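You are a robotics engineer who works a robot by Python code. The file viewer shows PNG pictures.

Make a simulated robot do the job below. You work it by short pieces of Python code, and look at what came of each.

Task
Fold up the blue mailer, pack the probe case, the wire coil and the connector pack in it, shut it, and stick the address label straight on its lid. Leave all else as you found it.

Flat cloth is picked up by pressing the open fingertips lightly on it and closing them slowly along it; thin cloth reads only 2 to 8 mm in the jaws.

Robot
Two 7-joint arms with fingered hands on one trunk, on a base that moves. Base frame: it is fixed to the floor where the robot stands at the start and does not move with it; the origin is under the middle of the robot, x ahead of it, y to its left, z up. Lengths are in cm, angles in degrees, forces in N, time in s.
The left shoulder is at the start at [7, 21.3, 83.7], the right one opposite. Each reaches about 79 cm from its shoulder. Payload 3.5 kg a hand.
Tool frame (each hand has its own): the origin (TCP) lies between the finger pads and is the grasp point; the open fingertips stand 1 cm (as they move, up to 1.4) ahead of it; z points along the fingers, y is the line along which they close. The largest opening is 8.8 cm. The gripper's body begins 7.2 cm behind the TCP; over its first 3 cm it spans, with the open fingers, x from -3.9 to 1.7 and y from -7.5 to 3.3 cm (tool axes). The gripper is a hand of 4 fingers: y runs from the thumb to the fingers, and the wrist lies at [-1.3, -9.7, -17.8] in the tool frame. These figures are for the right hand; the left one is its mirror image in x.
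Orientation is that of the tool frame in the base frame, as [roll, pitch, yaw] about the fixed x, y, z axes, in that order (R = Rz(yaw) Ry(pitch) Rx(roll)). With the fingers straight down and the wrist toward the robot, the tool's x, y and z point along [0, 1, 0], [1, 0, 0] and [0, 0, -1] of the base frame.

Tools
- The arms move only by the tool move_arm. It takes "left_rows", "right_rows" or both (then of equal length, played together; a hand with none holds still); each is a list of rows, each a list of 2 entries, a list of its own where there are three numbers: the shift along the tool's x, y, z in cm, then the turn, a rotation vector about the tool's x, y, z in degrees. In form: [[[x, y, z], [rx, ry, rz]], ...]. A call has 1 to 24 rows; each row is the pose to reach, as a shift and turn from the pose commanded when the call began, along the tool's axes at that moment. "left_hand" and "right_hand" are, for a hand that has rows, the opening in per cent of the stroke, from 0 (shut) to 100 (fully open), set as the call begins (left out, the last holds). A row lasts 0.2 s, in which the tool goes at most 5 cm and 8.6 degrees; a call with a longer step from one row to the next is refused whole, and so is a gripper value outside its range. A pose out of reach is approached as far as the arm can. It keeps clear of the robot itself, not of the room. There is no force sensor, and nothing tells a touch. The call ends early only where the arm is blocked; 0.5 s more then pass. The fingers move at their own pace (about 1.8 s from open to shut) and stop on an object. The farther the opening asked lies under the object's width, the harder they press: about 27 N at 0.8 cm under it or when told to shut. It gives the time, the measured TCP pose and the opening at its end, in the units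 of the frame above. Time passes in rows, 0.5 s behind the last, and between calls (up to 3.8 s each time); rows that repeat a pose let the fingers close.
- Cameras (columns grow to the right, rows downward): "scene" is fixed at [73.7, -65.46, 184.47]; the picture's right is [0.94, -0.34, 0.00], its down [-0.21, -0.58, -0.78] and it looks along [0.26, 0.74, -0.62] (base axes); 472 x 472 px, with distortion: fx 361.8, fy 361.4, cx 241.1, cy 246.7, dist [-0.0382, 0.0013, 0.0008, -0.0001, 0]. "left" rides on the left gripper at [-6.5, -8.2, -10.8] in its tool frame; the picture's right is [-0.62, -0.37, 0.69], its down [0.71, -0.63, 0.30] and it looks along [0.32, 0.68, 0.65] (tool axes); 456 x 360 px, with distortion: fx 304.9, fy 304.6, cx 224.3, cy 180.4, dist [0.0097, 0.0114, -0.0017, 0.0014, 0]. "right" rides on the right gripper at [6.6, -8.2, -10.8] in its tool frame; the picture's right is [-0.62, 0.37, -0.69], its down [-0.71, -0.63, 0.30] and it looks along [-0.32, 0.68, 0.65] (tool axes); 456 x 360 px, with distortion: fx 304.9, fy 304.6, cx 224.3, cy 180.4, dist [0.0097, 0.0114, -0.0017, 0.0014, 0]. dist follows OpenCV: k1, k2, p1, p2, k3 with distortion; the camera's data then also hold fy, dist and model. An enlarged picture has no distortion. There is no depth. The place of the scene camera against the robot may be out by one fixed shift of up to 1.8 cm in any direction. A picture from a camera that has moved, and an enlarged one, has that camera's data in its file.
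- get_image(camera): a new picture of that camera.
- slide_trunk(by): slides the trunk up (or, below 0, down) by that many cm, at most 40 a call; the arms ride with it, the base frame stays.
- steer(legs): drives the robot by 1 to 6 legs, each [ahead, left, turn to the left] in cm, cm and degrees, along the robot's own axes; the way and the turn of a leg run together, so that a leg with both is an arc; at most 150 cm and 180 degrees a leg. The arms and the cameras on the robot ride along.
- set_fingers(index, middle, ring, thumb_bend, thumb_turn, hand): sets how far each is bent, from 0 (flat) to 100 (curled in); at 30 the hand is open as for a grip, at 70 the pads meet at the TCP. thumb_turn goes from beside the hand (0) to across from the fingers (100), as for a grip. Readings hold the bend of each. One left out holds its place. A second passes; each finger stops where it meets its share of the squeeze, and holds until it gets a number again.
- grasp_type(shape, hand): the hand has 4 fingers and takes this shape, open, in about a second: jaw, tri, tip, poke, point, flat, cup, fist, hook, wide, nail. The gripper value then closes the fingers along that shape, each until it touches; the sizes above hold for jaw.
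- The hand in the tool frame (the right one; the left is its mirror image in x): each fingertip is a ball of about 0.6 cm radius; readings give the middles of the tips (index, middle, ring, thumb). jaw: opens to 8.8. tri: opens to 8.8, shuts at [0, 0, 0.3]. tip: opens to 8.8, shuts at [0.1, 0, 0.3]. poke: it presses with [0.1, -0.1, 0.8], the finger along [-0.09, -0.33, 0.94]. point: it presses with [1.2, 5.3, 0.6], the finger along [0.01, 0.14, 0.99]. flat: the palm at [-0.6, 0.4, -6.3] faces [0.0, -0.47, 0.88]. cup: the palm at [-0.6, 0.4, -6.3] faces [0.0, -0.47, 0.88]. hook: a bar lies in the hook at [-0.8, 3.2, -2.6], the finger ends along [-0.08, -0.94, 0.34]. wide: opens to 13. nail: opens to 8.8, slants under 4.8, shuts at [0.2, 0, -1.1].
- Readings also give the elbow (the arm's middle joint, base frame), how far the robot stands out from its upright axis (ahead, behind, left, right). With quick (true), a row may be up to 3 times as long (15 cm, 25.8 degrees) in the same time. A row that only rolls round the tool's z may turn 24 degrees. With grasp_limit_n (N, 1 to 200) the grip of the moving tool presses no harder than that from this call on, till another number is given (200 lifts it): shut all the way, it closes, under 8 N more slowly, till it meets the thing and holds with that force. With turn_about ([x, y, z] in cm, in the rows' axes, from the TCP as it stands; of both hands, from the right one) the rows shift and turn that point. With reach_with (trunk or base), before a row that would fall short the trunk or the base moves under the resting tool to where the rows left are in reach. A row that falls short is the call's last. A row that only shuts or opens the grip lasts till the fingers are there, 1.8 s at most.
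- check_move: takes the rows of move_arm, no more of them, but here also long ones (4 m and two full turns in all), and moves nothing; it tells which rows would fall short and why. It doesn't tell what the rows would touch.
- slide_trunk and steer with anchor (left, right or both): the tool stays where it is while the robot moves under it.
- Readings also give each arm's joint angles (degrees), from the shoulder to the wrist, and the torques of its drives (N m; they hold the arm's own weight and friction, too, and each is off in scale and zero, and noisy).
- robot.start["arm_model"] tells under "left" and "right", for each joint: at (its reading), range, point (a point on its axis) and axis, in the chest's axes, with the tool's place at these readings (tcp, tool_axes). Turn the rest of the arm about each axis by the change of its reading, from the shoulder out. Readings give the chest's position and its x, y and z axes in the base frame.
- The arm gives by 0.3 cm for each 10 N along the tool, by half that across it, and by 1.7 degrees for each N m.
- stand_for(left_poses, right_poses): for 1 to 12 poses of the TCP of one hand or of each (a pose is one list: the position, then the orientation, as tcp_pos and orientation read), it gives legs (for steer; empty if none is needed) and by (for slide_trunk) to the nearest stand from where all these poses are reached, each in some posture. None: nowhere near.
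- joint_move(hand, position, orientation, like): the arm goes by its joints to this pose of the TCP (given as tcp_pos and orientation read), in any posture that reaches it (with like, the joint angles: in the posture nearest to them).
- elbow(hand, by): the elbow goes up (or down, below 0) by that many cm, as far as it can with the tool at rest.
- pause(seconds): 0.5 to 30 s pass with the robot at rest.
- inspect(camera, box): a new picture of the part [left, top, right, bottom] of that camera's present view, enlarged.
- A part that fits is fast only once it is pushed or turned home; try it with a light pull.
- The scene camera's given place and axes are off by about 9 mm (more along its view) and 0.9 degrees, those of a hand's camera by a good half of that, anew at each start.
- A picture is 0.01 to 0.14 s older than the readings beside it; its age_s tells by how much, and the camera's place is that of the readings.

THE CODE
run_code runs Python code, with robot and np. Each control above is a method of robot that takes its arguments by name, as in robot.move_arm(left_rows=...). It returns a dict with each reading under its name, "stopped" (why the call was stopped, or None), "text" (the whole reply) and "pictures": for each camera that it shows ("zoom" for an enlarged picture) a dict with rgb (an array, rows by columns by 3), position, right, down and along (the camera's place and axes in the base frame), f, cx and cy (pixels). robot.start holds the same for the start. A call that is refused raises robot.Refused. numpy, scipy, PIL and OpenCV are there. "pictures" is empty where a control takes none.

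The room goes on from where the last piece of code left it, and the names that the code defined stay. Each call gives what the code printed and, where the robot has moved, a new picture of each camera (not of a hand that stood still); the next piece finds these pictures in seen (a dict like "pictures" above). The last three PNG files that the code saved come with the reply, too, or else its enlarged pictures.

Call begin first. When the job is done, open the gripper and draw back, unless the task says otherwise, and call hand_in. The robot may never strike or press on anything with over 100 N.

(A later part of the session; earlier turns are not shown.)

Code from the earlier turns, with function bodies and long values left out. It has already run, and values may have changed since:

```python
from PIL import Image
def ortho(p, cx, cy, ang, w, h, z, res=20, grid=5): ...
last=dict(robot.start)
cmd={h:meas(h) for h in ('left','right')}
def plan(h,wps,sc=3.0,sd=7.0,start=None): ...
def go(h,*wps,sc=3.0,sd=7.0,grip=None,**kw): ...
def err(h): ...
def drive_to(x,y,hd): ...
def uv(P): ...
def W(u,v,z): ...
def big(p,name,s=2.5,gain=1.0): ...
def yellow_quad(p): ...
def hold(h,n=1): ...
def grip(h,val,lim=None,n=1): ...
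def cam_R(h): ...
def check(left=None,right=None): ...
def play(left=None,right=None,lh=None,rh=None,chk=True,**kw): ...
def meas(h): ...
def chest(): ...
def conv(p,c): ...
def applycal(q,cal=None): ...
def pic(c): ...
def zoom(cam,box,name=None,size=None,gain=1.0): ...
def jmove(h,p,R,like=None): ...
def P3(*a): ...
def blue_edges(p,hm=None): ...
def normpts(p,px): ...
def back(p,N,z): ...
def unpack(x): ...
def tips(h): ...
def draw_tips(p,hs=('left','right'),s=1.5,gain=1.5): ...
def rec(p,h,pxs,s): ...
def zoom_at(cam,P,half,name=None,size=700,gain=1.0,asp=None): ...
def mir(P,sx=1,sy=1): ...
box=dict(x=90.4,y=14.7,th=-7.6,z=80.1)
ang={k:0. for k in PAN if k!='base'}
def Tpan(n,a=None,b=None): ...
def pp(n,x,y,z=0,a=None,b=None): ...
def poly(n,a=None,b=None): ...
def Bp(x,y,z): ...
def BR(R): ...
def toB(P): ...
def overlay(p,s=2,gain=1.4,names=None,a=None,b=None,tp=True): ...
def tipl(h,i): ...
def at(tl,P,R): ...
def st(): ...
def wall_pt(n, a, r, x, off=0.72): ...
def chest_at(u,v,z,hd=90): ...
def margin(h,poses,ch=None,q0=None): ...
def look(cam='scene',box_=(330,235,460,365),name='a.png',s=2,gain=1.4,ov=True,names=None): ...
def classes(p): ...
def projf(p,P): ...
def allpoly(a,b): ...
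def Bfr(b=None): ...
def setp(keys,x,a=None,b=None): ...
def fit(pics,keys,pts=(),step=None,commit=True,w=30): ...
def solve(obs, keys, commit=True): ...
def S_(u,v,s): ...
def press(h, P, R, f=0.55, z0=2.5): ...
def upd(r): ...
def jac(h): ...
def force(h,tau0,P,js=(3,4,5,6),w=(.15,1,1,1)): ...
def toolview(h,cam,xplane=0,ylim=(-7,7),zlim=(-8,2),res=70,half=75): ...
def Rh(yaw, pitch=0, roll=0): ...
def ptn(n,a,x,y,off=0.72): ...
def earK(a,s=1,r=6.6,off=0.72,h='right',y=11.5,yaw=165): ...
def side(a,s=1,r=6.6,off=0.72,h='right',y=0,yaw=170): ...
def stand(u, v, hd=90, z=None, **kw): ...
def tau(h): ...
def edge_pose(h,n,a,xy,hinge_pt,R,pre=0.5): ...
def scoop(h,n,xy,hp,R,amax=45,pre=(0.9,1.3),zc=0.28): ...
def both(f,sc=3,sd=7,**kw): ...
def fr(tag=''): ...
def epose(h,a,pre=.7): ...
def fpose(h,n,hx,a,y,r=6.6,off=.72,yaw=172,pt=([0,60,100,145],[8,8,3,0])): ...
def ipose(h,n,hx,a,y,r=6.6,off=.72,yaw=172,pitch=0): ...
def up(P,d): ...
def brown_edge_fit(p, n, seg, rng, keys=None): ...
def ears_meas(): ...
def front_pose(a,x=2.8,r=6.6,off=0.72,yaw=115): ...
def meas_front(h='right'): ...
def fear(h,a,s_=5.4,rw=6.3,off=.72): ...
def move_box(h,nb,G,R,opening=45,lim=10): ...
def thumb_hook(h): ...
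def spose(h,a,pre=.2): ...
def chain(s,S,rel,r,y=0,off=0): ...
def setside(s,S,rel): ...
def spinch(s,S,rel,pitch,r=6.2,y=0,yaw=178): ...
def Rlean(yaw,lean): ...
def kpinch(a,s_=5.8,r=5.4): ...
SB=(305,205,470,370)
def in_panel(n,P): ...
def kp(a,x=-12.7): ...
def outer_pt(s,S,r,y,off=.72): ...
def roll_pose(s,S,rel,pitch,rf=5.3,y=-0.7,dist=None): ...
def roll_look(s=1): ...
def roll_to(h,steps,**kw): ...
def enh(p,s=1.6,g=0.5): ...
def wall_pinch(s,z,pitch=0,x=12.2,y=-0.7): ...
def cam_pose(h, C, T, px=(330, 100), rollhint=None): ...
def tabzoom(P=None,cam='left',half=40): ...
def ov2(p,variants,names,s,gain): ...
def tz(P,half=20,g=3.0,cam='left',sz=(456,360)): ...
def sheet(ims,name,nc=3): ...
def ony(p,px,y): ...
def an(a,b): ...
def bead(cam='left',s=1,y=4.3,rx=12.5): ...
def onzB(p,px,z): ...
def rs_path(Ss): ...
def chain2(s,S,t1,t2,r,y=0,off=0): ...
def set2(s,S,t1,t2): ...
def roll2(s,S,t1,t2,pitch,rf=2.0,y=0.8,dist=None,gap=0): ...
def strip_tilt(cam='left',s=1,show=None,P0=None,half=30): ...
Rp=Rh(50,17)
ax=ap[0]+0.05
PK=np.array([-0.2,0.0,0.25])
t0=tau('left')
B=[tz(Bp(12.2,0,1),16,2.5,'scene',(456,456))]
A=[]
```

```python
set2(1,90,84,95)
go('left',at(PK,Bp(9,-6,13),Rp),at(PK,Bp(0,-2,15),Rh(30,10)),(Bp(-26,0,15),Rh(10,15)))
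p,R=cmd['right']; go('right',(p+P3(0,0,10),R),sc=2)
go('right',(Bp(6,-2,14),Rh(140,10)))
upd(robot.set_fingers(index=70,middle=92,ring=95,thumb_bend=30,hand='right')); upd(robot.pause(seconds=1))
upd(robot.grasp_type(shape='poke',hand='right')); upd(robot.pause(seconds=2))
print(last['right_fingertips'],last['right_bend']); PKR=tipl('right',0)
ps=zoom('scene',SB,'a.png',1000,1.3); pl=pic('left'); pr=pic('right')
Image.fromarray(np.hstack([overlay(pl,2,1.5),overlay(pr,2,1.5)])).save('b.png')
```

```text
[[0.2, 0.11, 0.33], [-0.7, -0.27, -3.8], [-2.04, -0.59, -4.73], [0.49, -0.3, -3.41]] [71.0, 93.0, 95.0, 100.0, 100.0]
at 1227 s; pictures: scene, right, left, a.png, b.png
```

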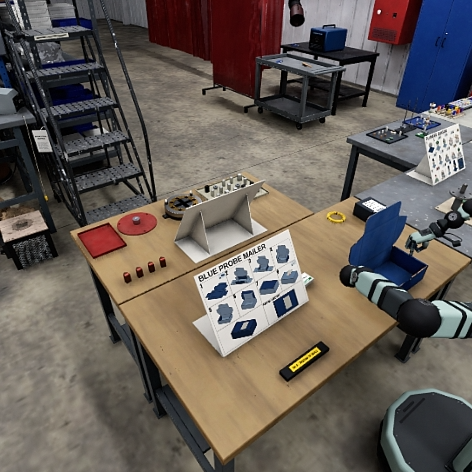

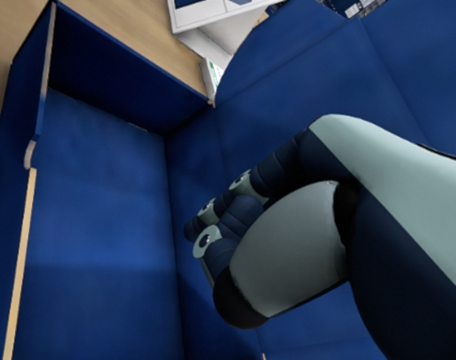

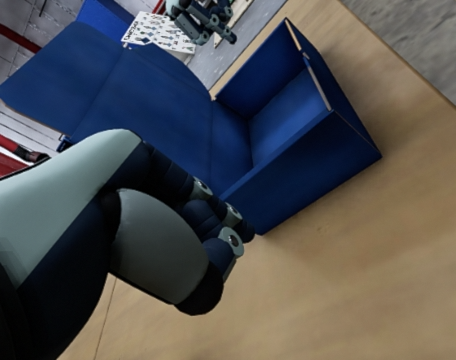

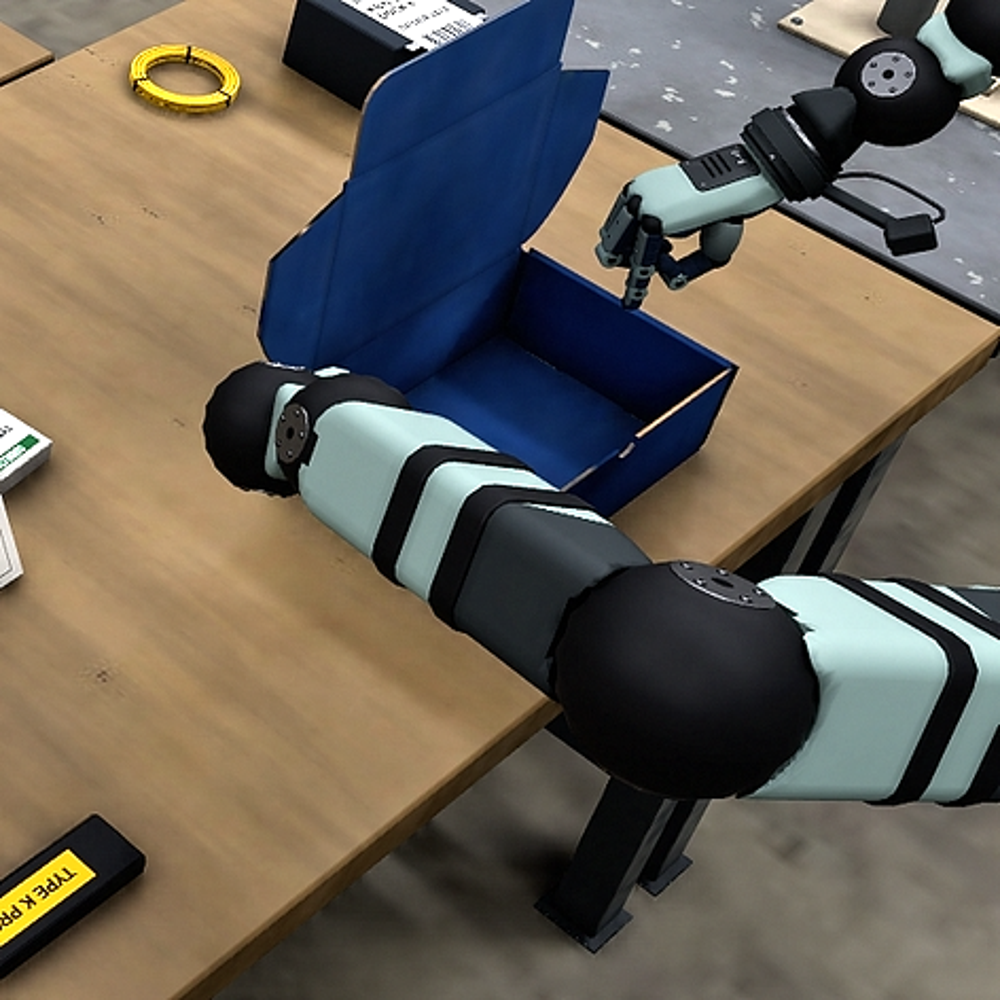

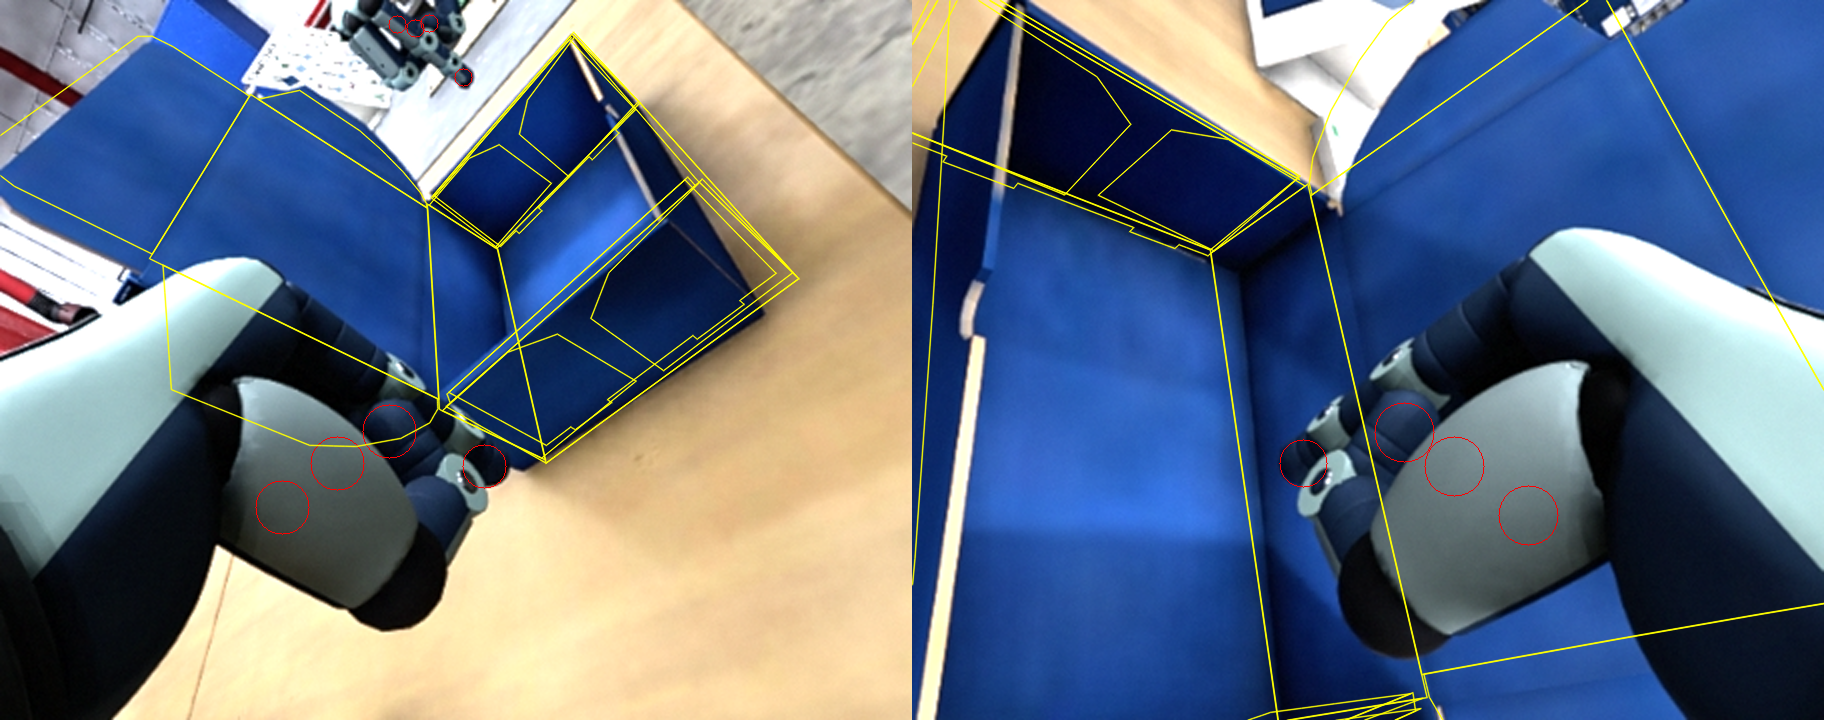

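```python
s=1000/472
obs=[(ps,'SR',(20.75,-8.4),S_(739,368,s)),(ps,'base',(12.95,-8.4),S_(700,449,s)),
(pl,'base',(-12.95,-8.4),S_(763,315,2)),(pl,'base',(-12.95,8.35),S_(525,470,2)),(pl,'SL',(-20.75,-8.4),S_(667,219,2)),(pl,'SR',(20.75,-8.4),S_(573,36,2)),
(pr,'K',(-12.6,16.1),S_(1338-912,210,2)),(pr,'base',(-12.1,8.1),S_(1241-912,272,2))]
solve(obs,['x','y','th','K'])
Rpr=Rh(130,17)
go('right',at(PKR,Bp(-5,-6,13),Rpr),at(PKR,Bp(-12.2,-6.3,9.9),Rpr),sc=2)
A=[]; print(strip_tilt('right',-1,A),toB(tips('right'))[0])
z1=zoom_at('right',Bp(-12.5,-7.9,8.0),38,'a.png',1140,2.2)
Image.fromarray(np.hstack([overlay(pic('left'),2,1.5),overlay(pic('right'),2,1.5)])).save('b.png')
```

```text
{'x': 95.5, 'y': 16.3, 'th': 1.2, 'K': 84.1} res [-2.4  0.8 -1.2  1.5  1.8 -1.2 -3.1  1.6 -0.3 -0.7  0.2 -0.9 -0.2  0.3 -1.9  3.1]
(11.7, 78, array([-12.52,   8.2 ])) [-12.24  -6.34   9.94]
at 1230 s; pictures: scene, right, a.png, b.png
```

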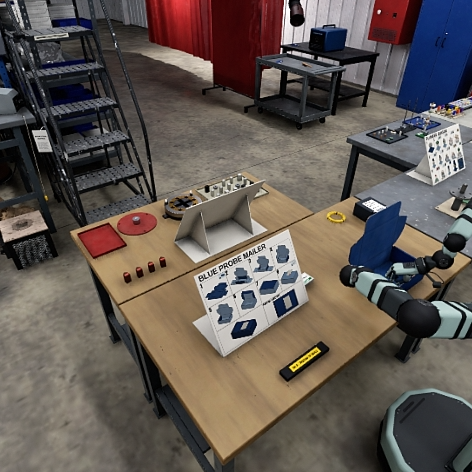

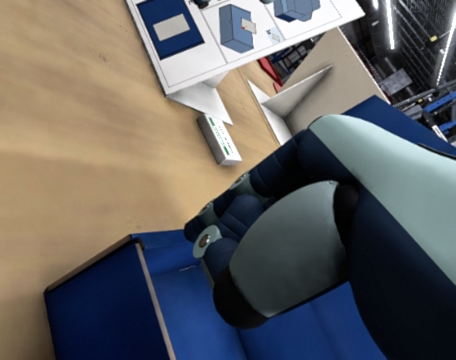

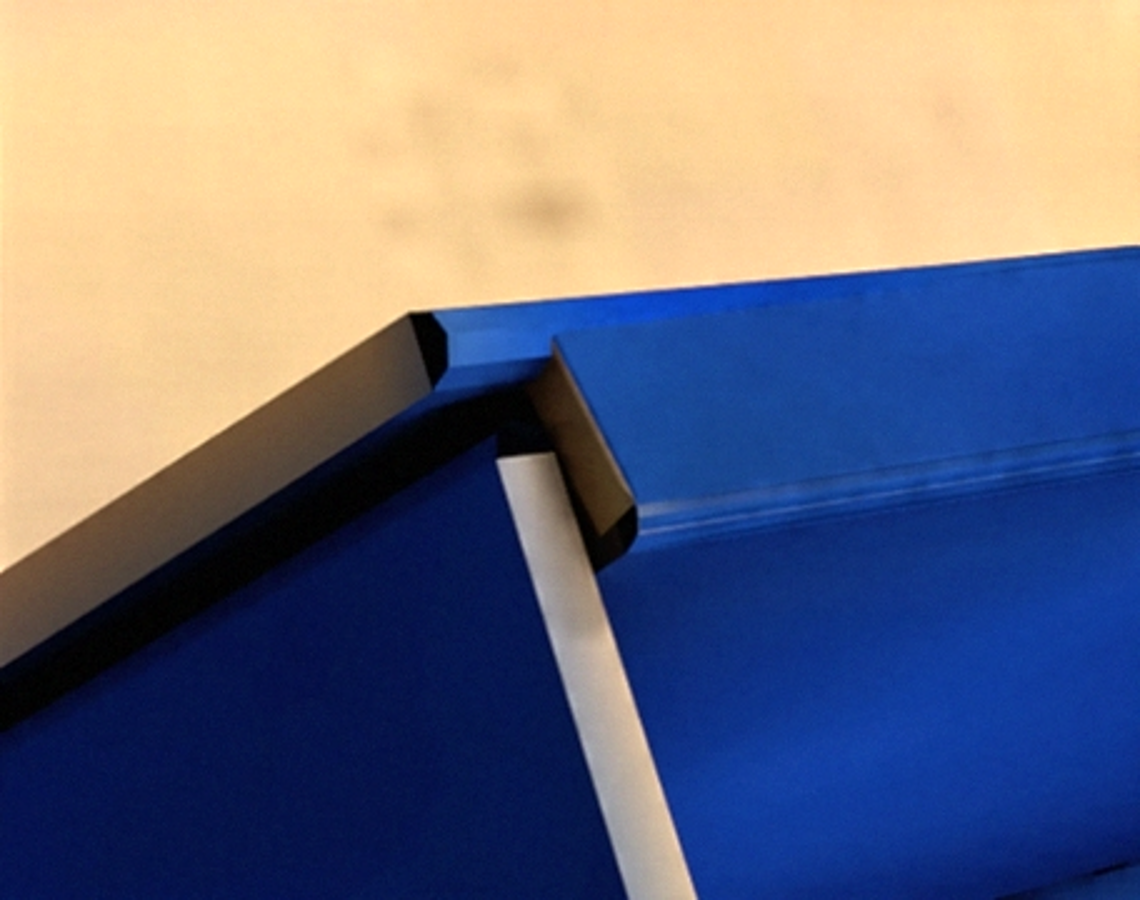

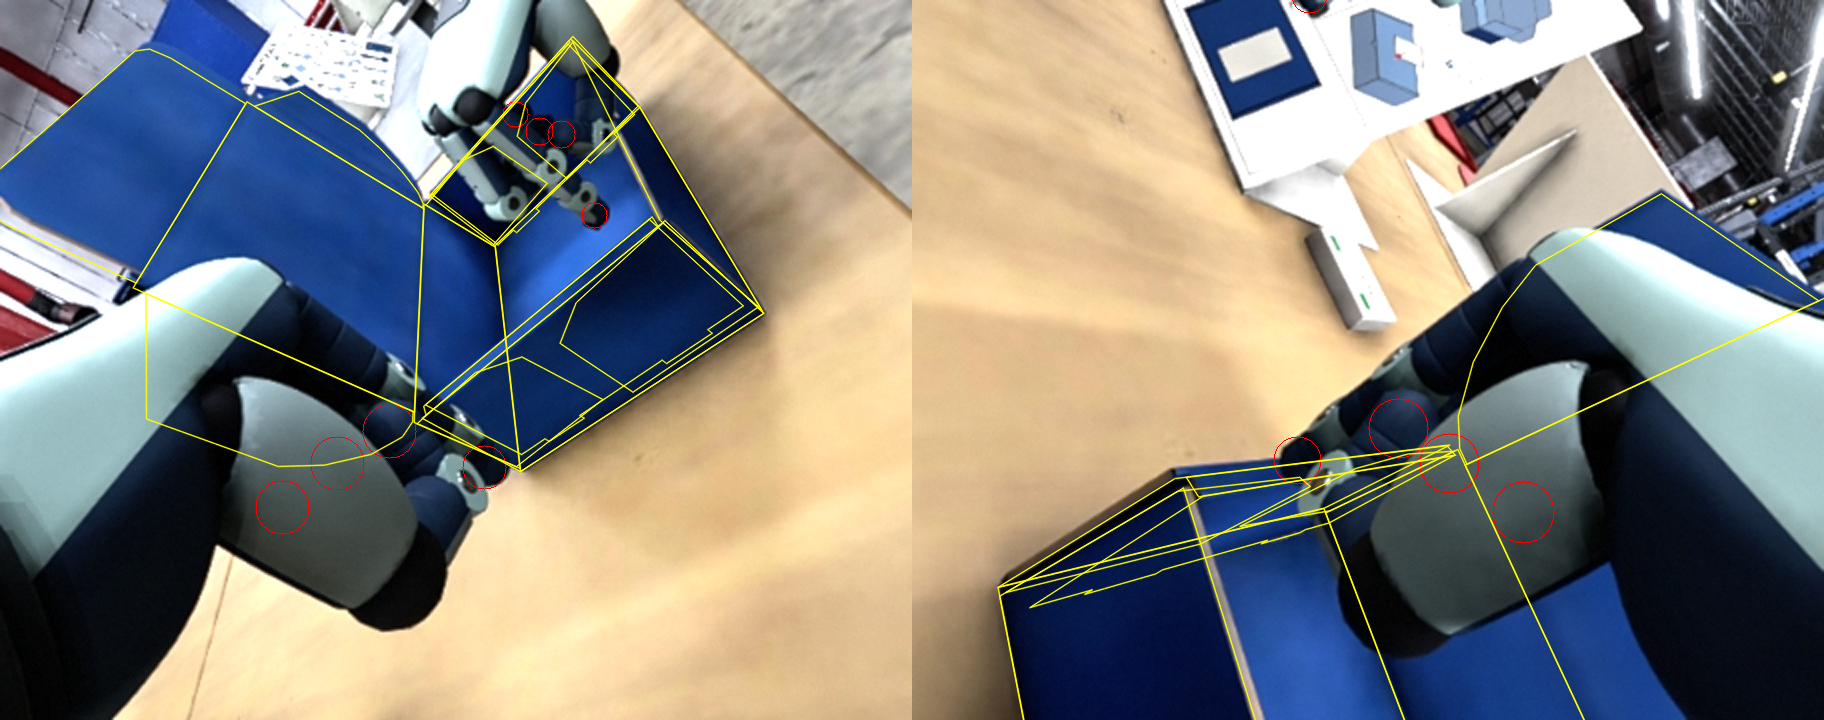

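```python
ap=onzB(z1,S_(617,520,2.5),7.97); print('apex',ap); ax=ap[0]
go('right',at(PKR,Bp(ax,-6.3,9.3),Rpr),sc=.5); t0=tau('right'); A=[]; print(toB(tips('right'))[0])
for x,z in ((0,8.4),(0.03,7.9),(0.06,7.4),(0.1,7.0)):
    go('right',at(PKR,Bp(ax+x,-6.3,z),Rpr),sc=.5)
    T=toB(tips('right')); F=force('right',t0,tips('right')[0])[0]
    print(z,'tip',T[0],'err',err('right')[0],'F',F,last['right_bend'][0],'tilt',strip_tilt('right',-1,A))
    if abs(T[0][0]-ax)>.5 or err('right')[0][2]>1.5: break
upd(robot.pause(seconds=6)); print(strip_tilt('right',-1,A),toB(tips('right'))[0])
go('right',at(PKR,Bp(ax,-6.3,8.4),Rpr),at(PKR,Bp(ax,-6.3,9.9),Rpr),sc=.6)
print(strip_tilt('right',-1,A))
sheet(A,'a.png',3)
```

```text
apex [-12.3   -7.8    7.97]
[-12.28  -6.29   9.26]
8.4 tip [-12.21  -6.3    8.67] err [-0.    0.12  0.21] F [-0.44  0.83  1.83] 71.0 tilt (10.4, 83, array([-12.46,   8.31]))
7.9 tip [-12.3   -6.39   8.56] err [-0.14  0.11  0.58] F [ 0.01  1.12 10.14] 71.0 tilt (9.9, 82, array([-12.61,   8.12]))
7.4 tip [-12.37  -6.36   8.67] err [-0.22  0.08  1.08] F [ 0.19 -0.74 18.73] 71.0 tilt (6.1, 86, array([-12.64,   8.02]))
7.0 tip [-12.31  -6.24   8.55] err [-0.2   0.2   1.36] F [-2.52 -0.11 23.23] 71.0 tilt (4.3, 88, array([-12.62,   8.12]))
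(4.7, 86, array([-12.91,   8.04])) [-12.44  -6.28   8.41]
(2.0, 83, array([-12.75,   8.47]))
at 1241 s; pictures: scene, a.png
```

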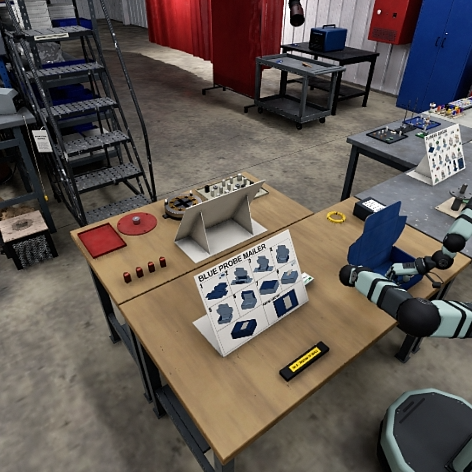

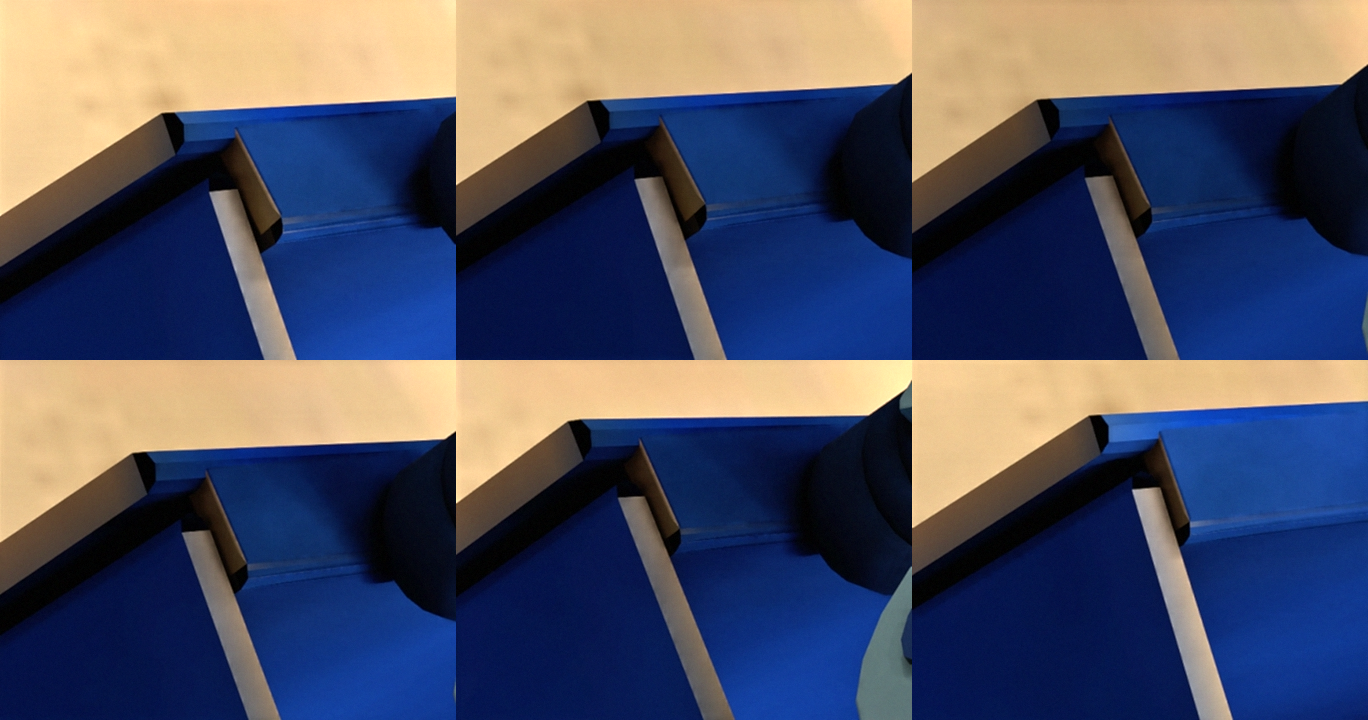

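```python
set2(-1,90,88,91)
go('right',at(PKR,Bp(-9,-6,14),Rpr),(Bp(18,-4,18),Rh(140,10)))
upd(robot.grasp_type(shape='jaw',hand='right')); upd(robot.grasp_type(shape='jaw',hand='left'))
ps=pic('scene')
im=ortho(ps,95,35,0,170,110,80,res=8,grid=10); Image.fromarray(im).save('a.png')
z=zoom('scene',[250,150,472,372],'b.png',1000,1.2)
print(chest()); print({k:v for k,v in last.items() if 'stand' in k or 'out' in k or 'trunk' in k or 'base' in k})
```

```text
(array([ 94.  , -31.55, 111.19]), array([[-0.  , -1.  , -0.  ],
       [ 1.  , -0.  ,  0.04],
       [-0.04, -0.  ,  1.  ]]))
{'trunk travel left (down, up)': [-67.1, 16.9], 'stands out': [54.0, 26.4, 55.1, 55.1], "left joints allow a turn about the tool's z of": [130.0, -290.0], 'left hand out of reach, approached as far as the arm can': 'row 4 (row 4: joint 4 at its end (1 is at the shoulder); short by 2.1 cm and 3.0 degrees)', "right joints allow a turn about the tool's z of": [280.0, -150.0]}
at 1246 s; pictures: scene, right, left, a.png, b.png
```

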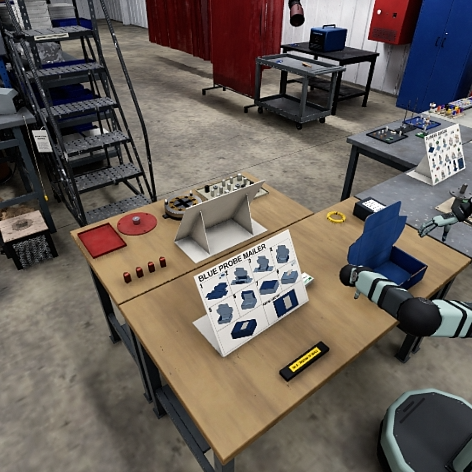

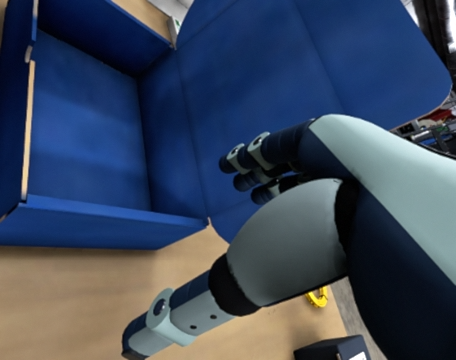

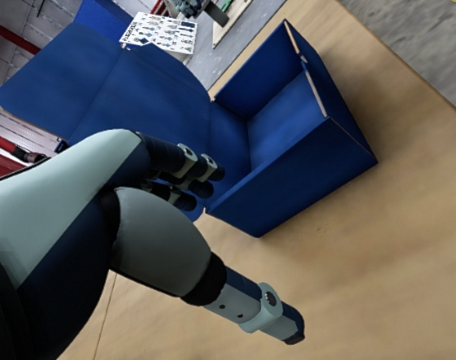

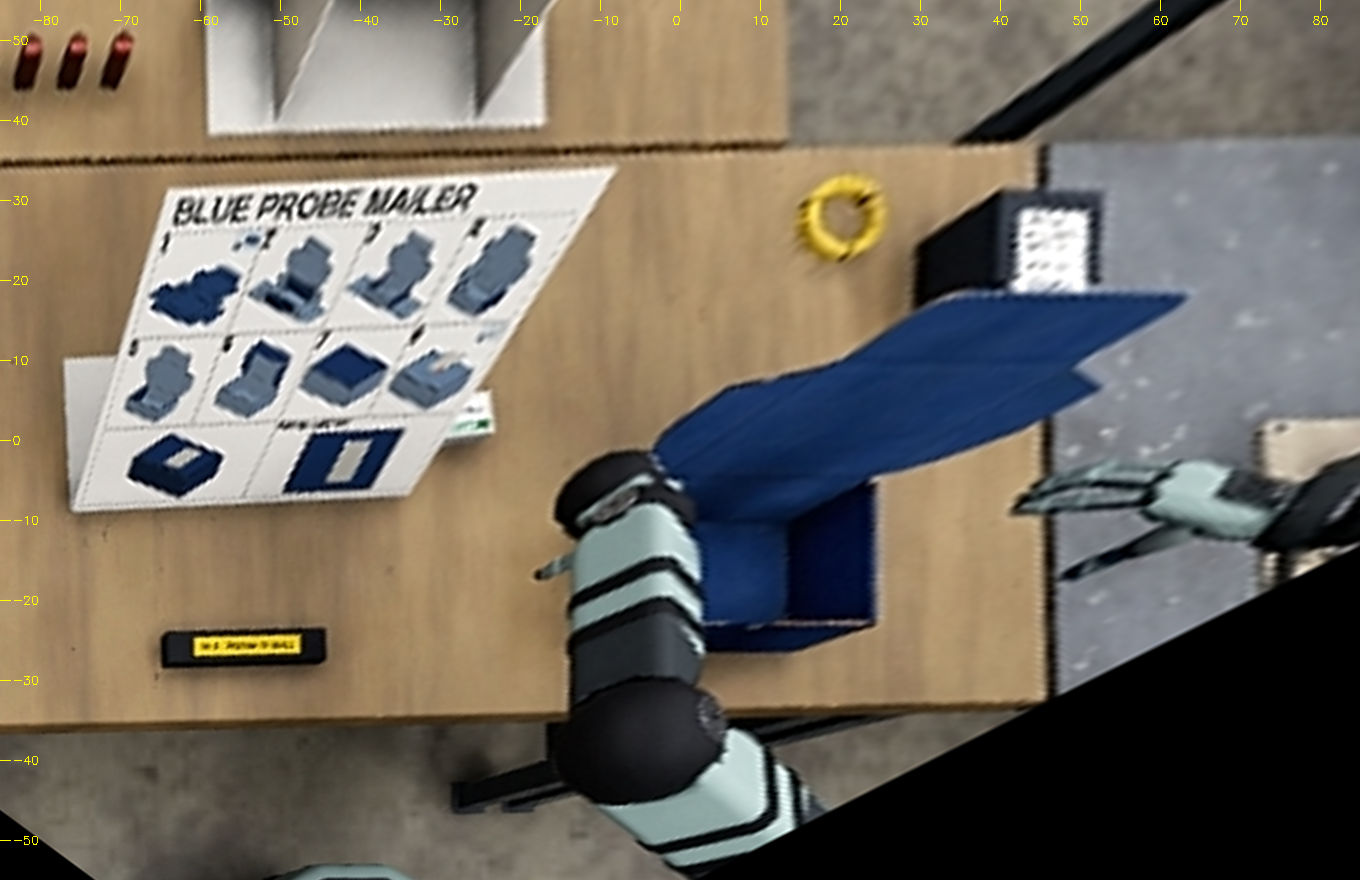

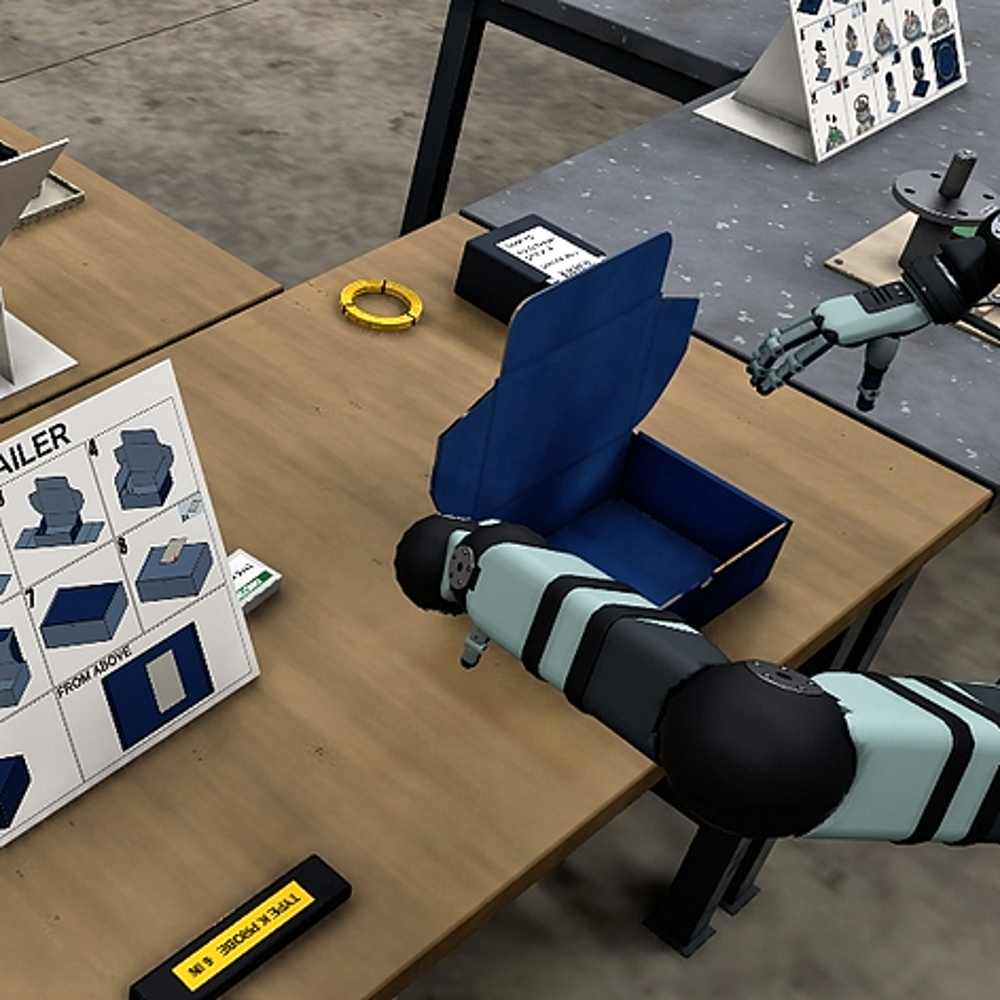

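```python
st()
print(box,ang)
p=pic('scene')
from PIL import Image
Image.fromarray(p['rgb']).resize((944,944),Image.LANCZOS).save('scene.png')
```

```text
left err [-0.07 -0.09 -0.05] [-0.19 -0.05 -0.22] bend [33.0, 35.0, 34.0, 34.0, 98.0] q [ 150.   65.   20.  109.   17.  -42. -105.]
right err [-0.04 -0.06 -0.11] [ 0.06  0.08 -0.15] bend [31.0, 30.0, 30.0, 32.0, 97.0] q [153.  66.  33. 126.  30. -12. -77.]
{'x': 95.47891133278182, 'y': 16.341837548930588, 'th': 1.1525574419908453, 'z': 80.1, 'tilt': 0} {'F': 91.22687481163491, 'K': 84.07646470714066, 'lid': 0, 'T': 0.0, 'eFR': np.float64(91.5), 'eKR': np.float64(91.5), 'dR': 0.0, 'SR': 90, 'sR': 84, 'IR': 95, 'eFL': 90, 'eKL': np.float64(89.0), 'dL': 0.0, 'SL': 90, 'sL': 88, 'IL': 91}
at 1246 s; pictures: scene.png
```

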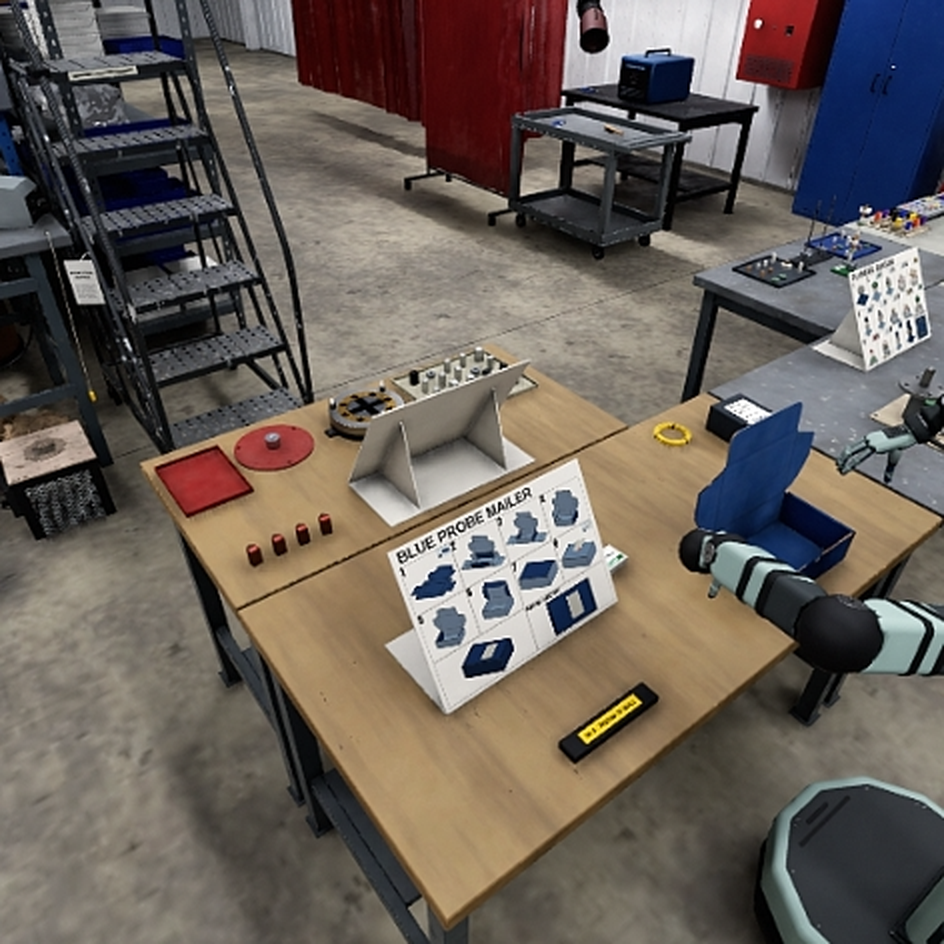

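```python
import inspect as _i
print(cmd['left'][0], chest()[0])
R=Rh(90-box['th'],15)
for m in margin('left',[(np.array([40.5,9,92.]),R),(np.array([40.5,9,81.]),R)],q0=last['left_joint angles']): print(m[0],np.round(m[1]))
go('left',(np.array([60,8,97.]),Rh(50,15)),(np.array([42,7,93.]),R),sc=3.5,sd=7)
st()
p=pic('left'); 
Image.fromarray(draw_tips(p,('left',),2,1.3)).save('a.png')
Image.fromarray(ortho(p,41,9,0,36,24,82.2,res=22)).save('b.png')
```

```text
[69.62 12.78 95.1 ] [ 94.   -31.55 111.19]
22.53086781379831 [147.  36. -63. 104. -61.   5. -48.]
29.20445861088794 [134.  52. -46.  97. -55.  10. -58.]
left err [-0.05 -0.13 -0.31] [0.1 0.2 0.1] bend [32.0, 30.0, 30.0, 34.0, 97.0] q [ 145.  120.   68.  110.   71.    8. -101.]
right err [-0.16 -0.09 -0.08] [ 0.06  0.08 -0.15] bend [31.0, 30.0, 30.0, 32.0, 97.0] q [152.  66.  34. 126.  30. -12. -77.]
at 1250 s; pictures: scene, left, a.png, b.png
```

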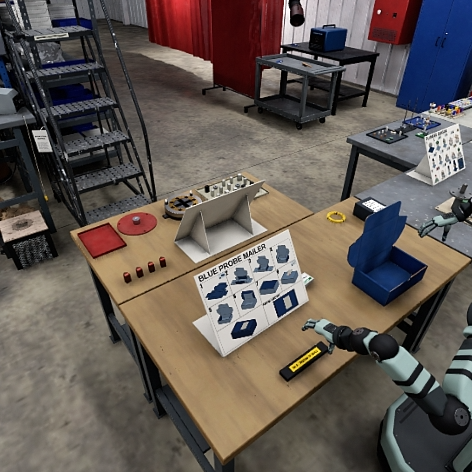

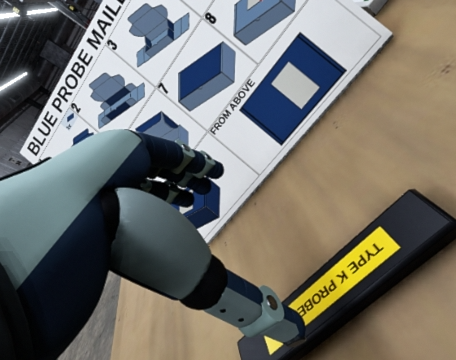

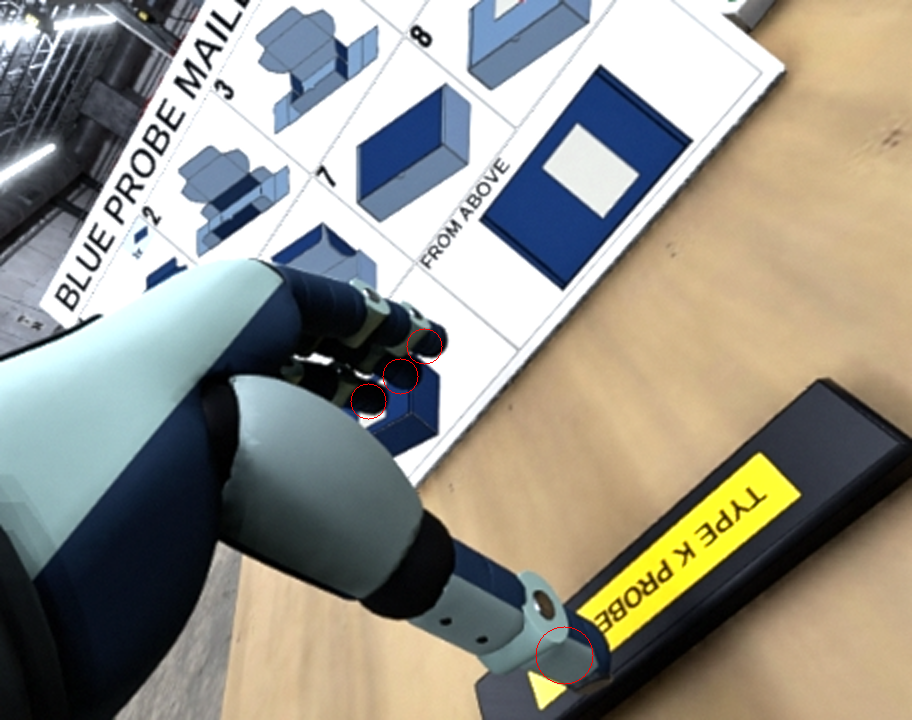

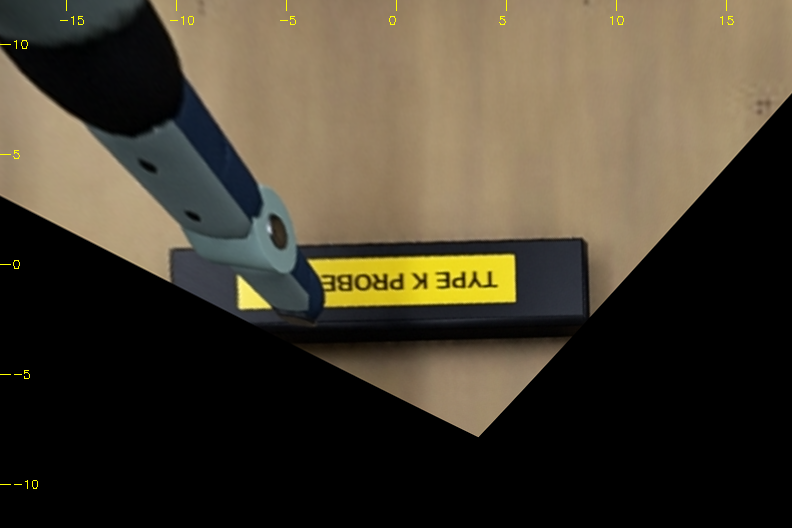

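```python
Rc=Rh(90+1.3-box['th'],8)
Gc=np.array([40.4,8.2,81.5])
go('left',(Gc+[0,0,5],Rc),grip=62)
go('left',(Gc+[0,0,1.8],Rc),sc=1.5)
st(); print(tips('left'))
p=pic('left'); 
Image.fromarray(draw_tips(p,('left',),2,1.3)).save('a.png')
Image.fromarray(ortho(p,41,9,0,30,16,82.2,res=26)).save('b.png')
```

```text
left err [ 0.12  0.1  -0.09] [-0.2 -0.  -0.3] bend [46.0, 45.0, 45.0, 45.0, 99.0] q [ 143.  116.   50.  100.   56.    9. -107.]
right err [-0.18 -0.08 -0.08] [ 0.06  0.08 -0.15] bend [31.0, 30.0, 30.0, 32.0, 97.0] q [152.  66.  34. 126.  30. -12. -77.]
[[40.94 11.61 83.4 ]
 [39.66 11.65 83.34]
 [38.1  11.56 83.71]
 [40.57  4.94 82.53]]
at 1255 s; pictures: scene, left, a.png, b.png
```

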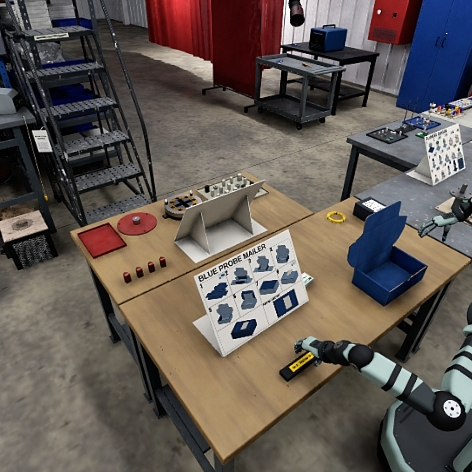

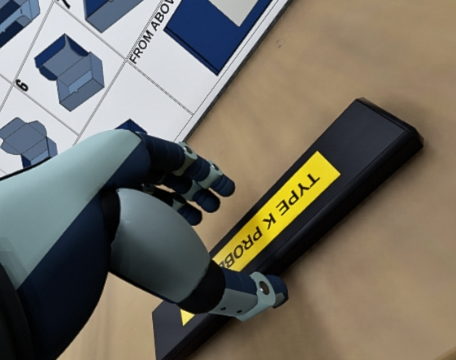

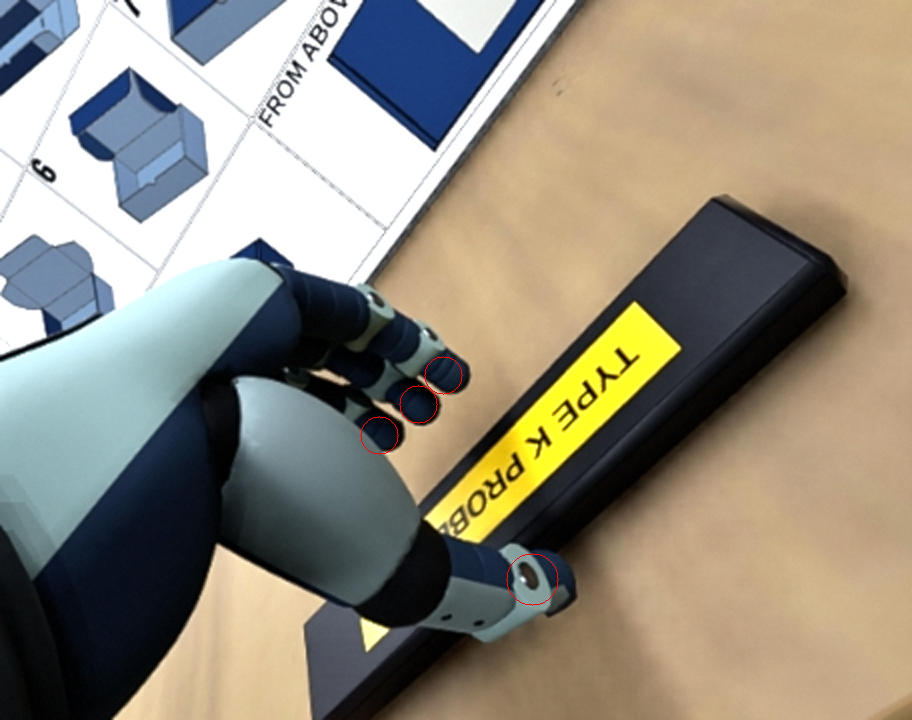

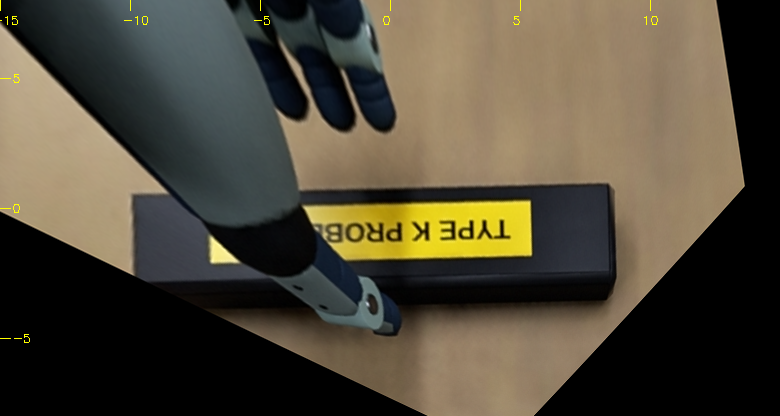

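```python
Rc=Rh(90+1.3-box['th'],4)
Gc=np.array([40.3,8.35,81.25])
go('left',(Gc+[0,0,1.8],Rc),sc=1.5)
go('left',(Gc,Rc),sc=1)
print(tips('left'))
grip('left',0,12,n=8)
st(); print(tips('left'))
go('left',(Gc+[0,0,3],Rc),sc=1)
print(last['left_gripper_width'])
p=pic('left'); 
Image.fromarray(draw_tips(p,('left',),2,1.3)).save('a.png')
Image.fromarray(ortho(p,41,9,0,30,16,84.75,res=26)).save('b.png')
```

```text
[[40.98 11.69 81.06]
 [39.7  11.71 80.99]
 [38.14 11.64 81.37]
 [40.64  4.97 80.68]]
left width 3.6 bend [55.0, 55.0, 55.0, 54.0, 100.0]
left err [ 0.28 -0.03 -0.15] [-0.4   0.09  0.  ] bend [55.0, 55.0, 55.0, 54.0, 100.0] q [ 144.  112.   44.   96.   54.    9. -106.]
right err [-0.14 -0.11 -0.07] [ 0.06  0.08 -0.15] bend [31.0, 30.0, 30.0, 32.0, 97.0] q [152.  66.  34. 126.  30. -12. -77.]
[[41.03 10.62 80.93]
 [39.64 10.47 80.97]
 [38.26 10.56 81.26]
 [40.65  5.66 80.64]]
3.53
at 1261 s; pictures: scene, left, a.png, b.png
```

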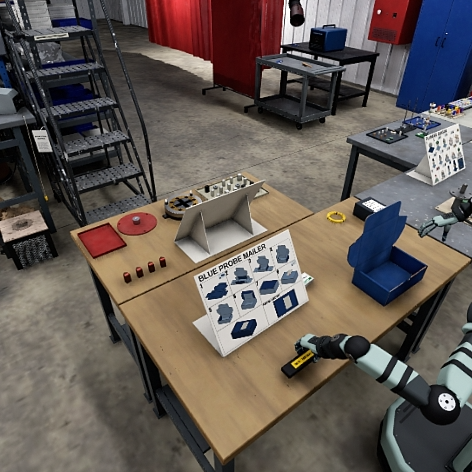

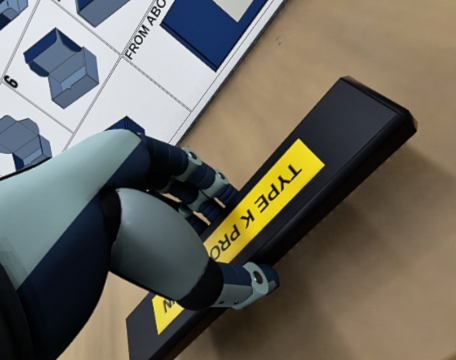

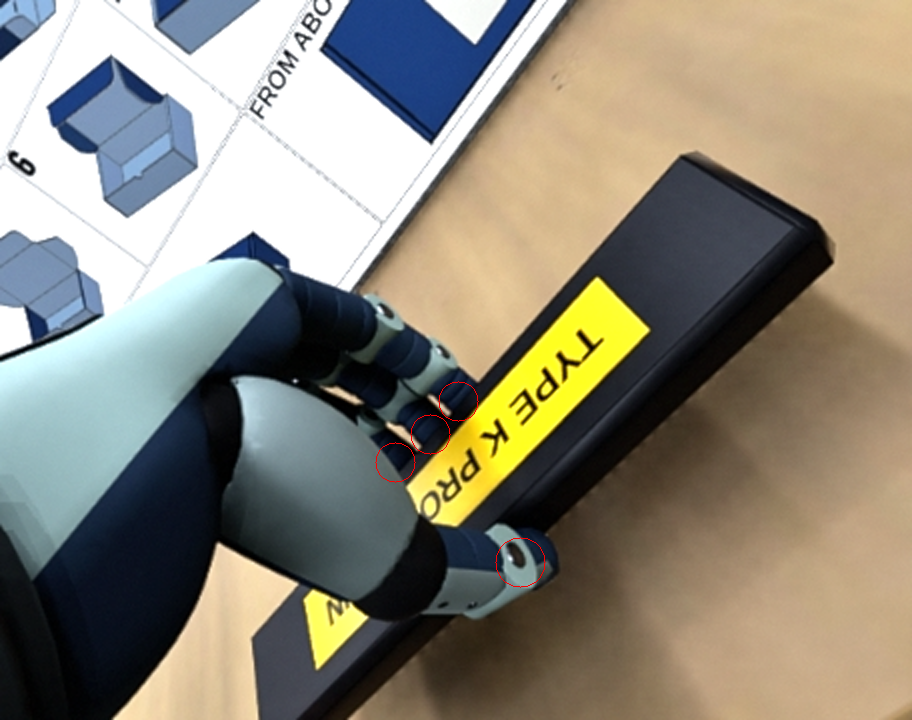

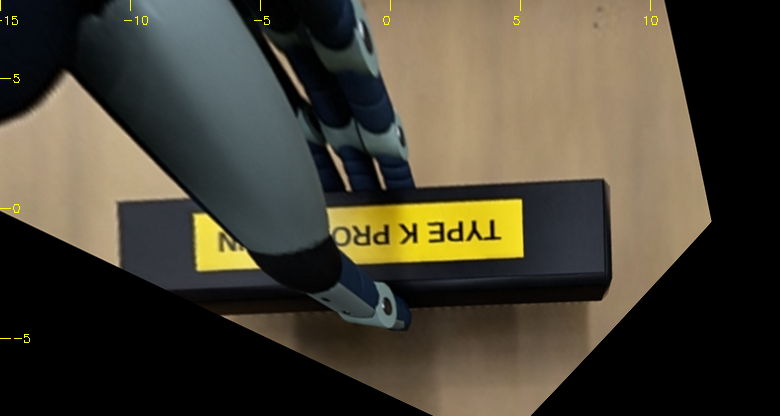

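```python
go('right',(Bp(28,-2,18),Rh(130,10)))
Rb=Rh(88.8,4)
go('left',(np.array([42,7,95.]),Rc),sc=2.5)
for m in margin('left',[(np.array([70,10,95.]),Rb),(Bp(0,0,15),Rb),(Bp(0.3,3,1.5),Rb)],q0=last['left_joint angles']): print(m[0],np.round(m[1]))
print(check(left=plan('left',[(np.array([70,12,95.]),Rb),(Bp(0,0,15),Rb),(Bp(0.3,3,1.5),Rb)])))
```

```text
1.588379014560246 [146.  59.  48. 142.  65.  19. -13.]
21.718181983359088 [136.  -1.  59. 110.  60.   7.  18.]
19.97920847371951 [110.  -3.  56.  97.  60.  27.  10.]
every row is in reach
left fingertips at the last pose, as now bent (base frame): [[167.9, 24.7, 81.3], [166.6, 24.3, 81.3], [165.2, 23.8, 81.7], [168.9, 19.8, 81.1]]
at 1265 s; pictures: scene, right, left
```

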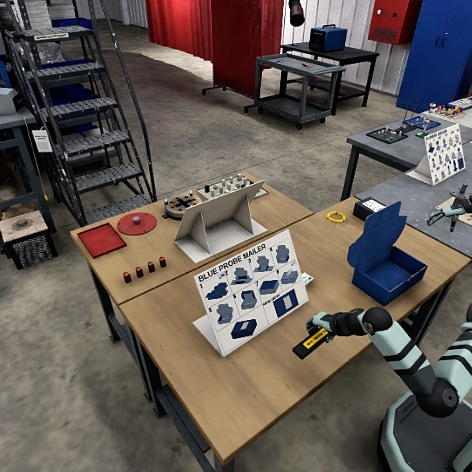

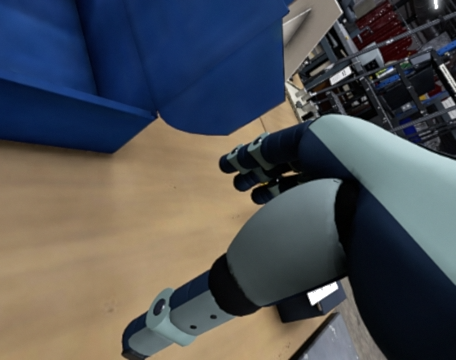

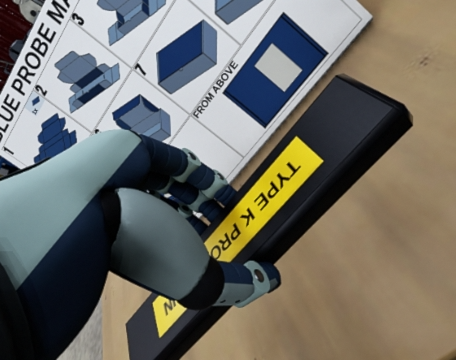

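```python
go('left',(np.array([66,15,93.]),Rb),(Bp(0,-1,13.5),Rb),sc=2.5)
st(); print(last['left_gripper_width'])
p=pic('left'); pr=pic('right')
Image.fromarray(overlay(p,2,1.8,names=['base','K','lid','dR','dL','IR','IL','F','sR','sL'])).save('a.png')
Image.fromarray(overlay(pr,2,1.8,names=['base','K','lid','dR','dL','SR','F','sR','sL'])).save('b.png')
```

```text
left err [0.14 0.31 0.04] [ 0.2  -0.    0.05] bend [55.0, 55.0, 55.0, 55.0, 100.0] q [126.   2.  68. 111.  71.  15.  18.]
right err [ 0.13 -0.13 -0.12] [-0.12  0.29  0.15] bend [31.0, 30.0, 30.0, 32.0, 97.0] q [162.  77.  28. 116.  42. -17. -86.]
3.52
at 1271 s; pictures: scene, left, a.png, b.png
```

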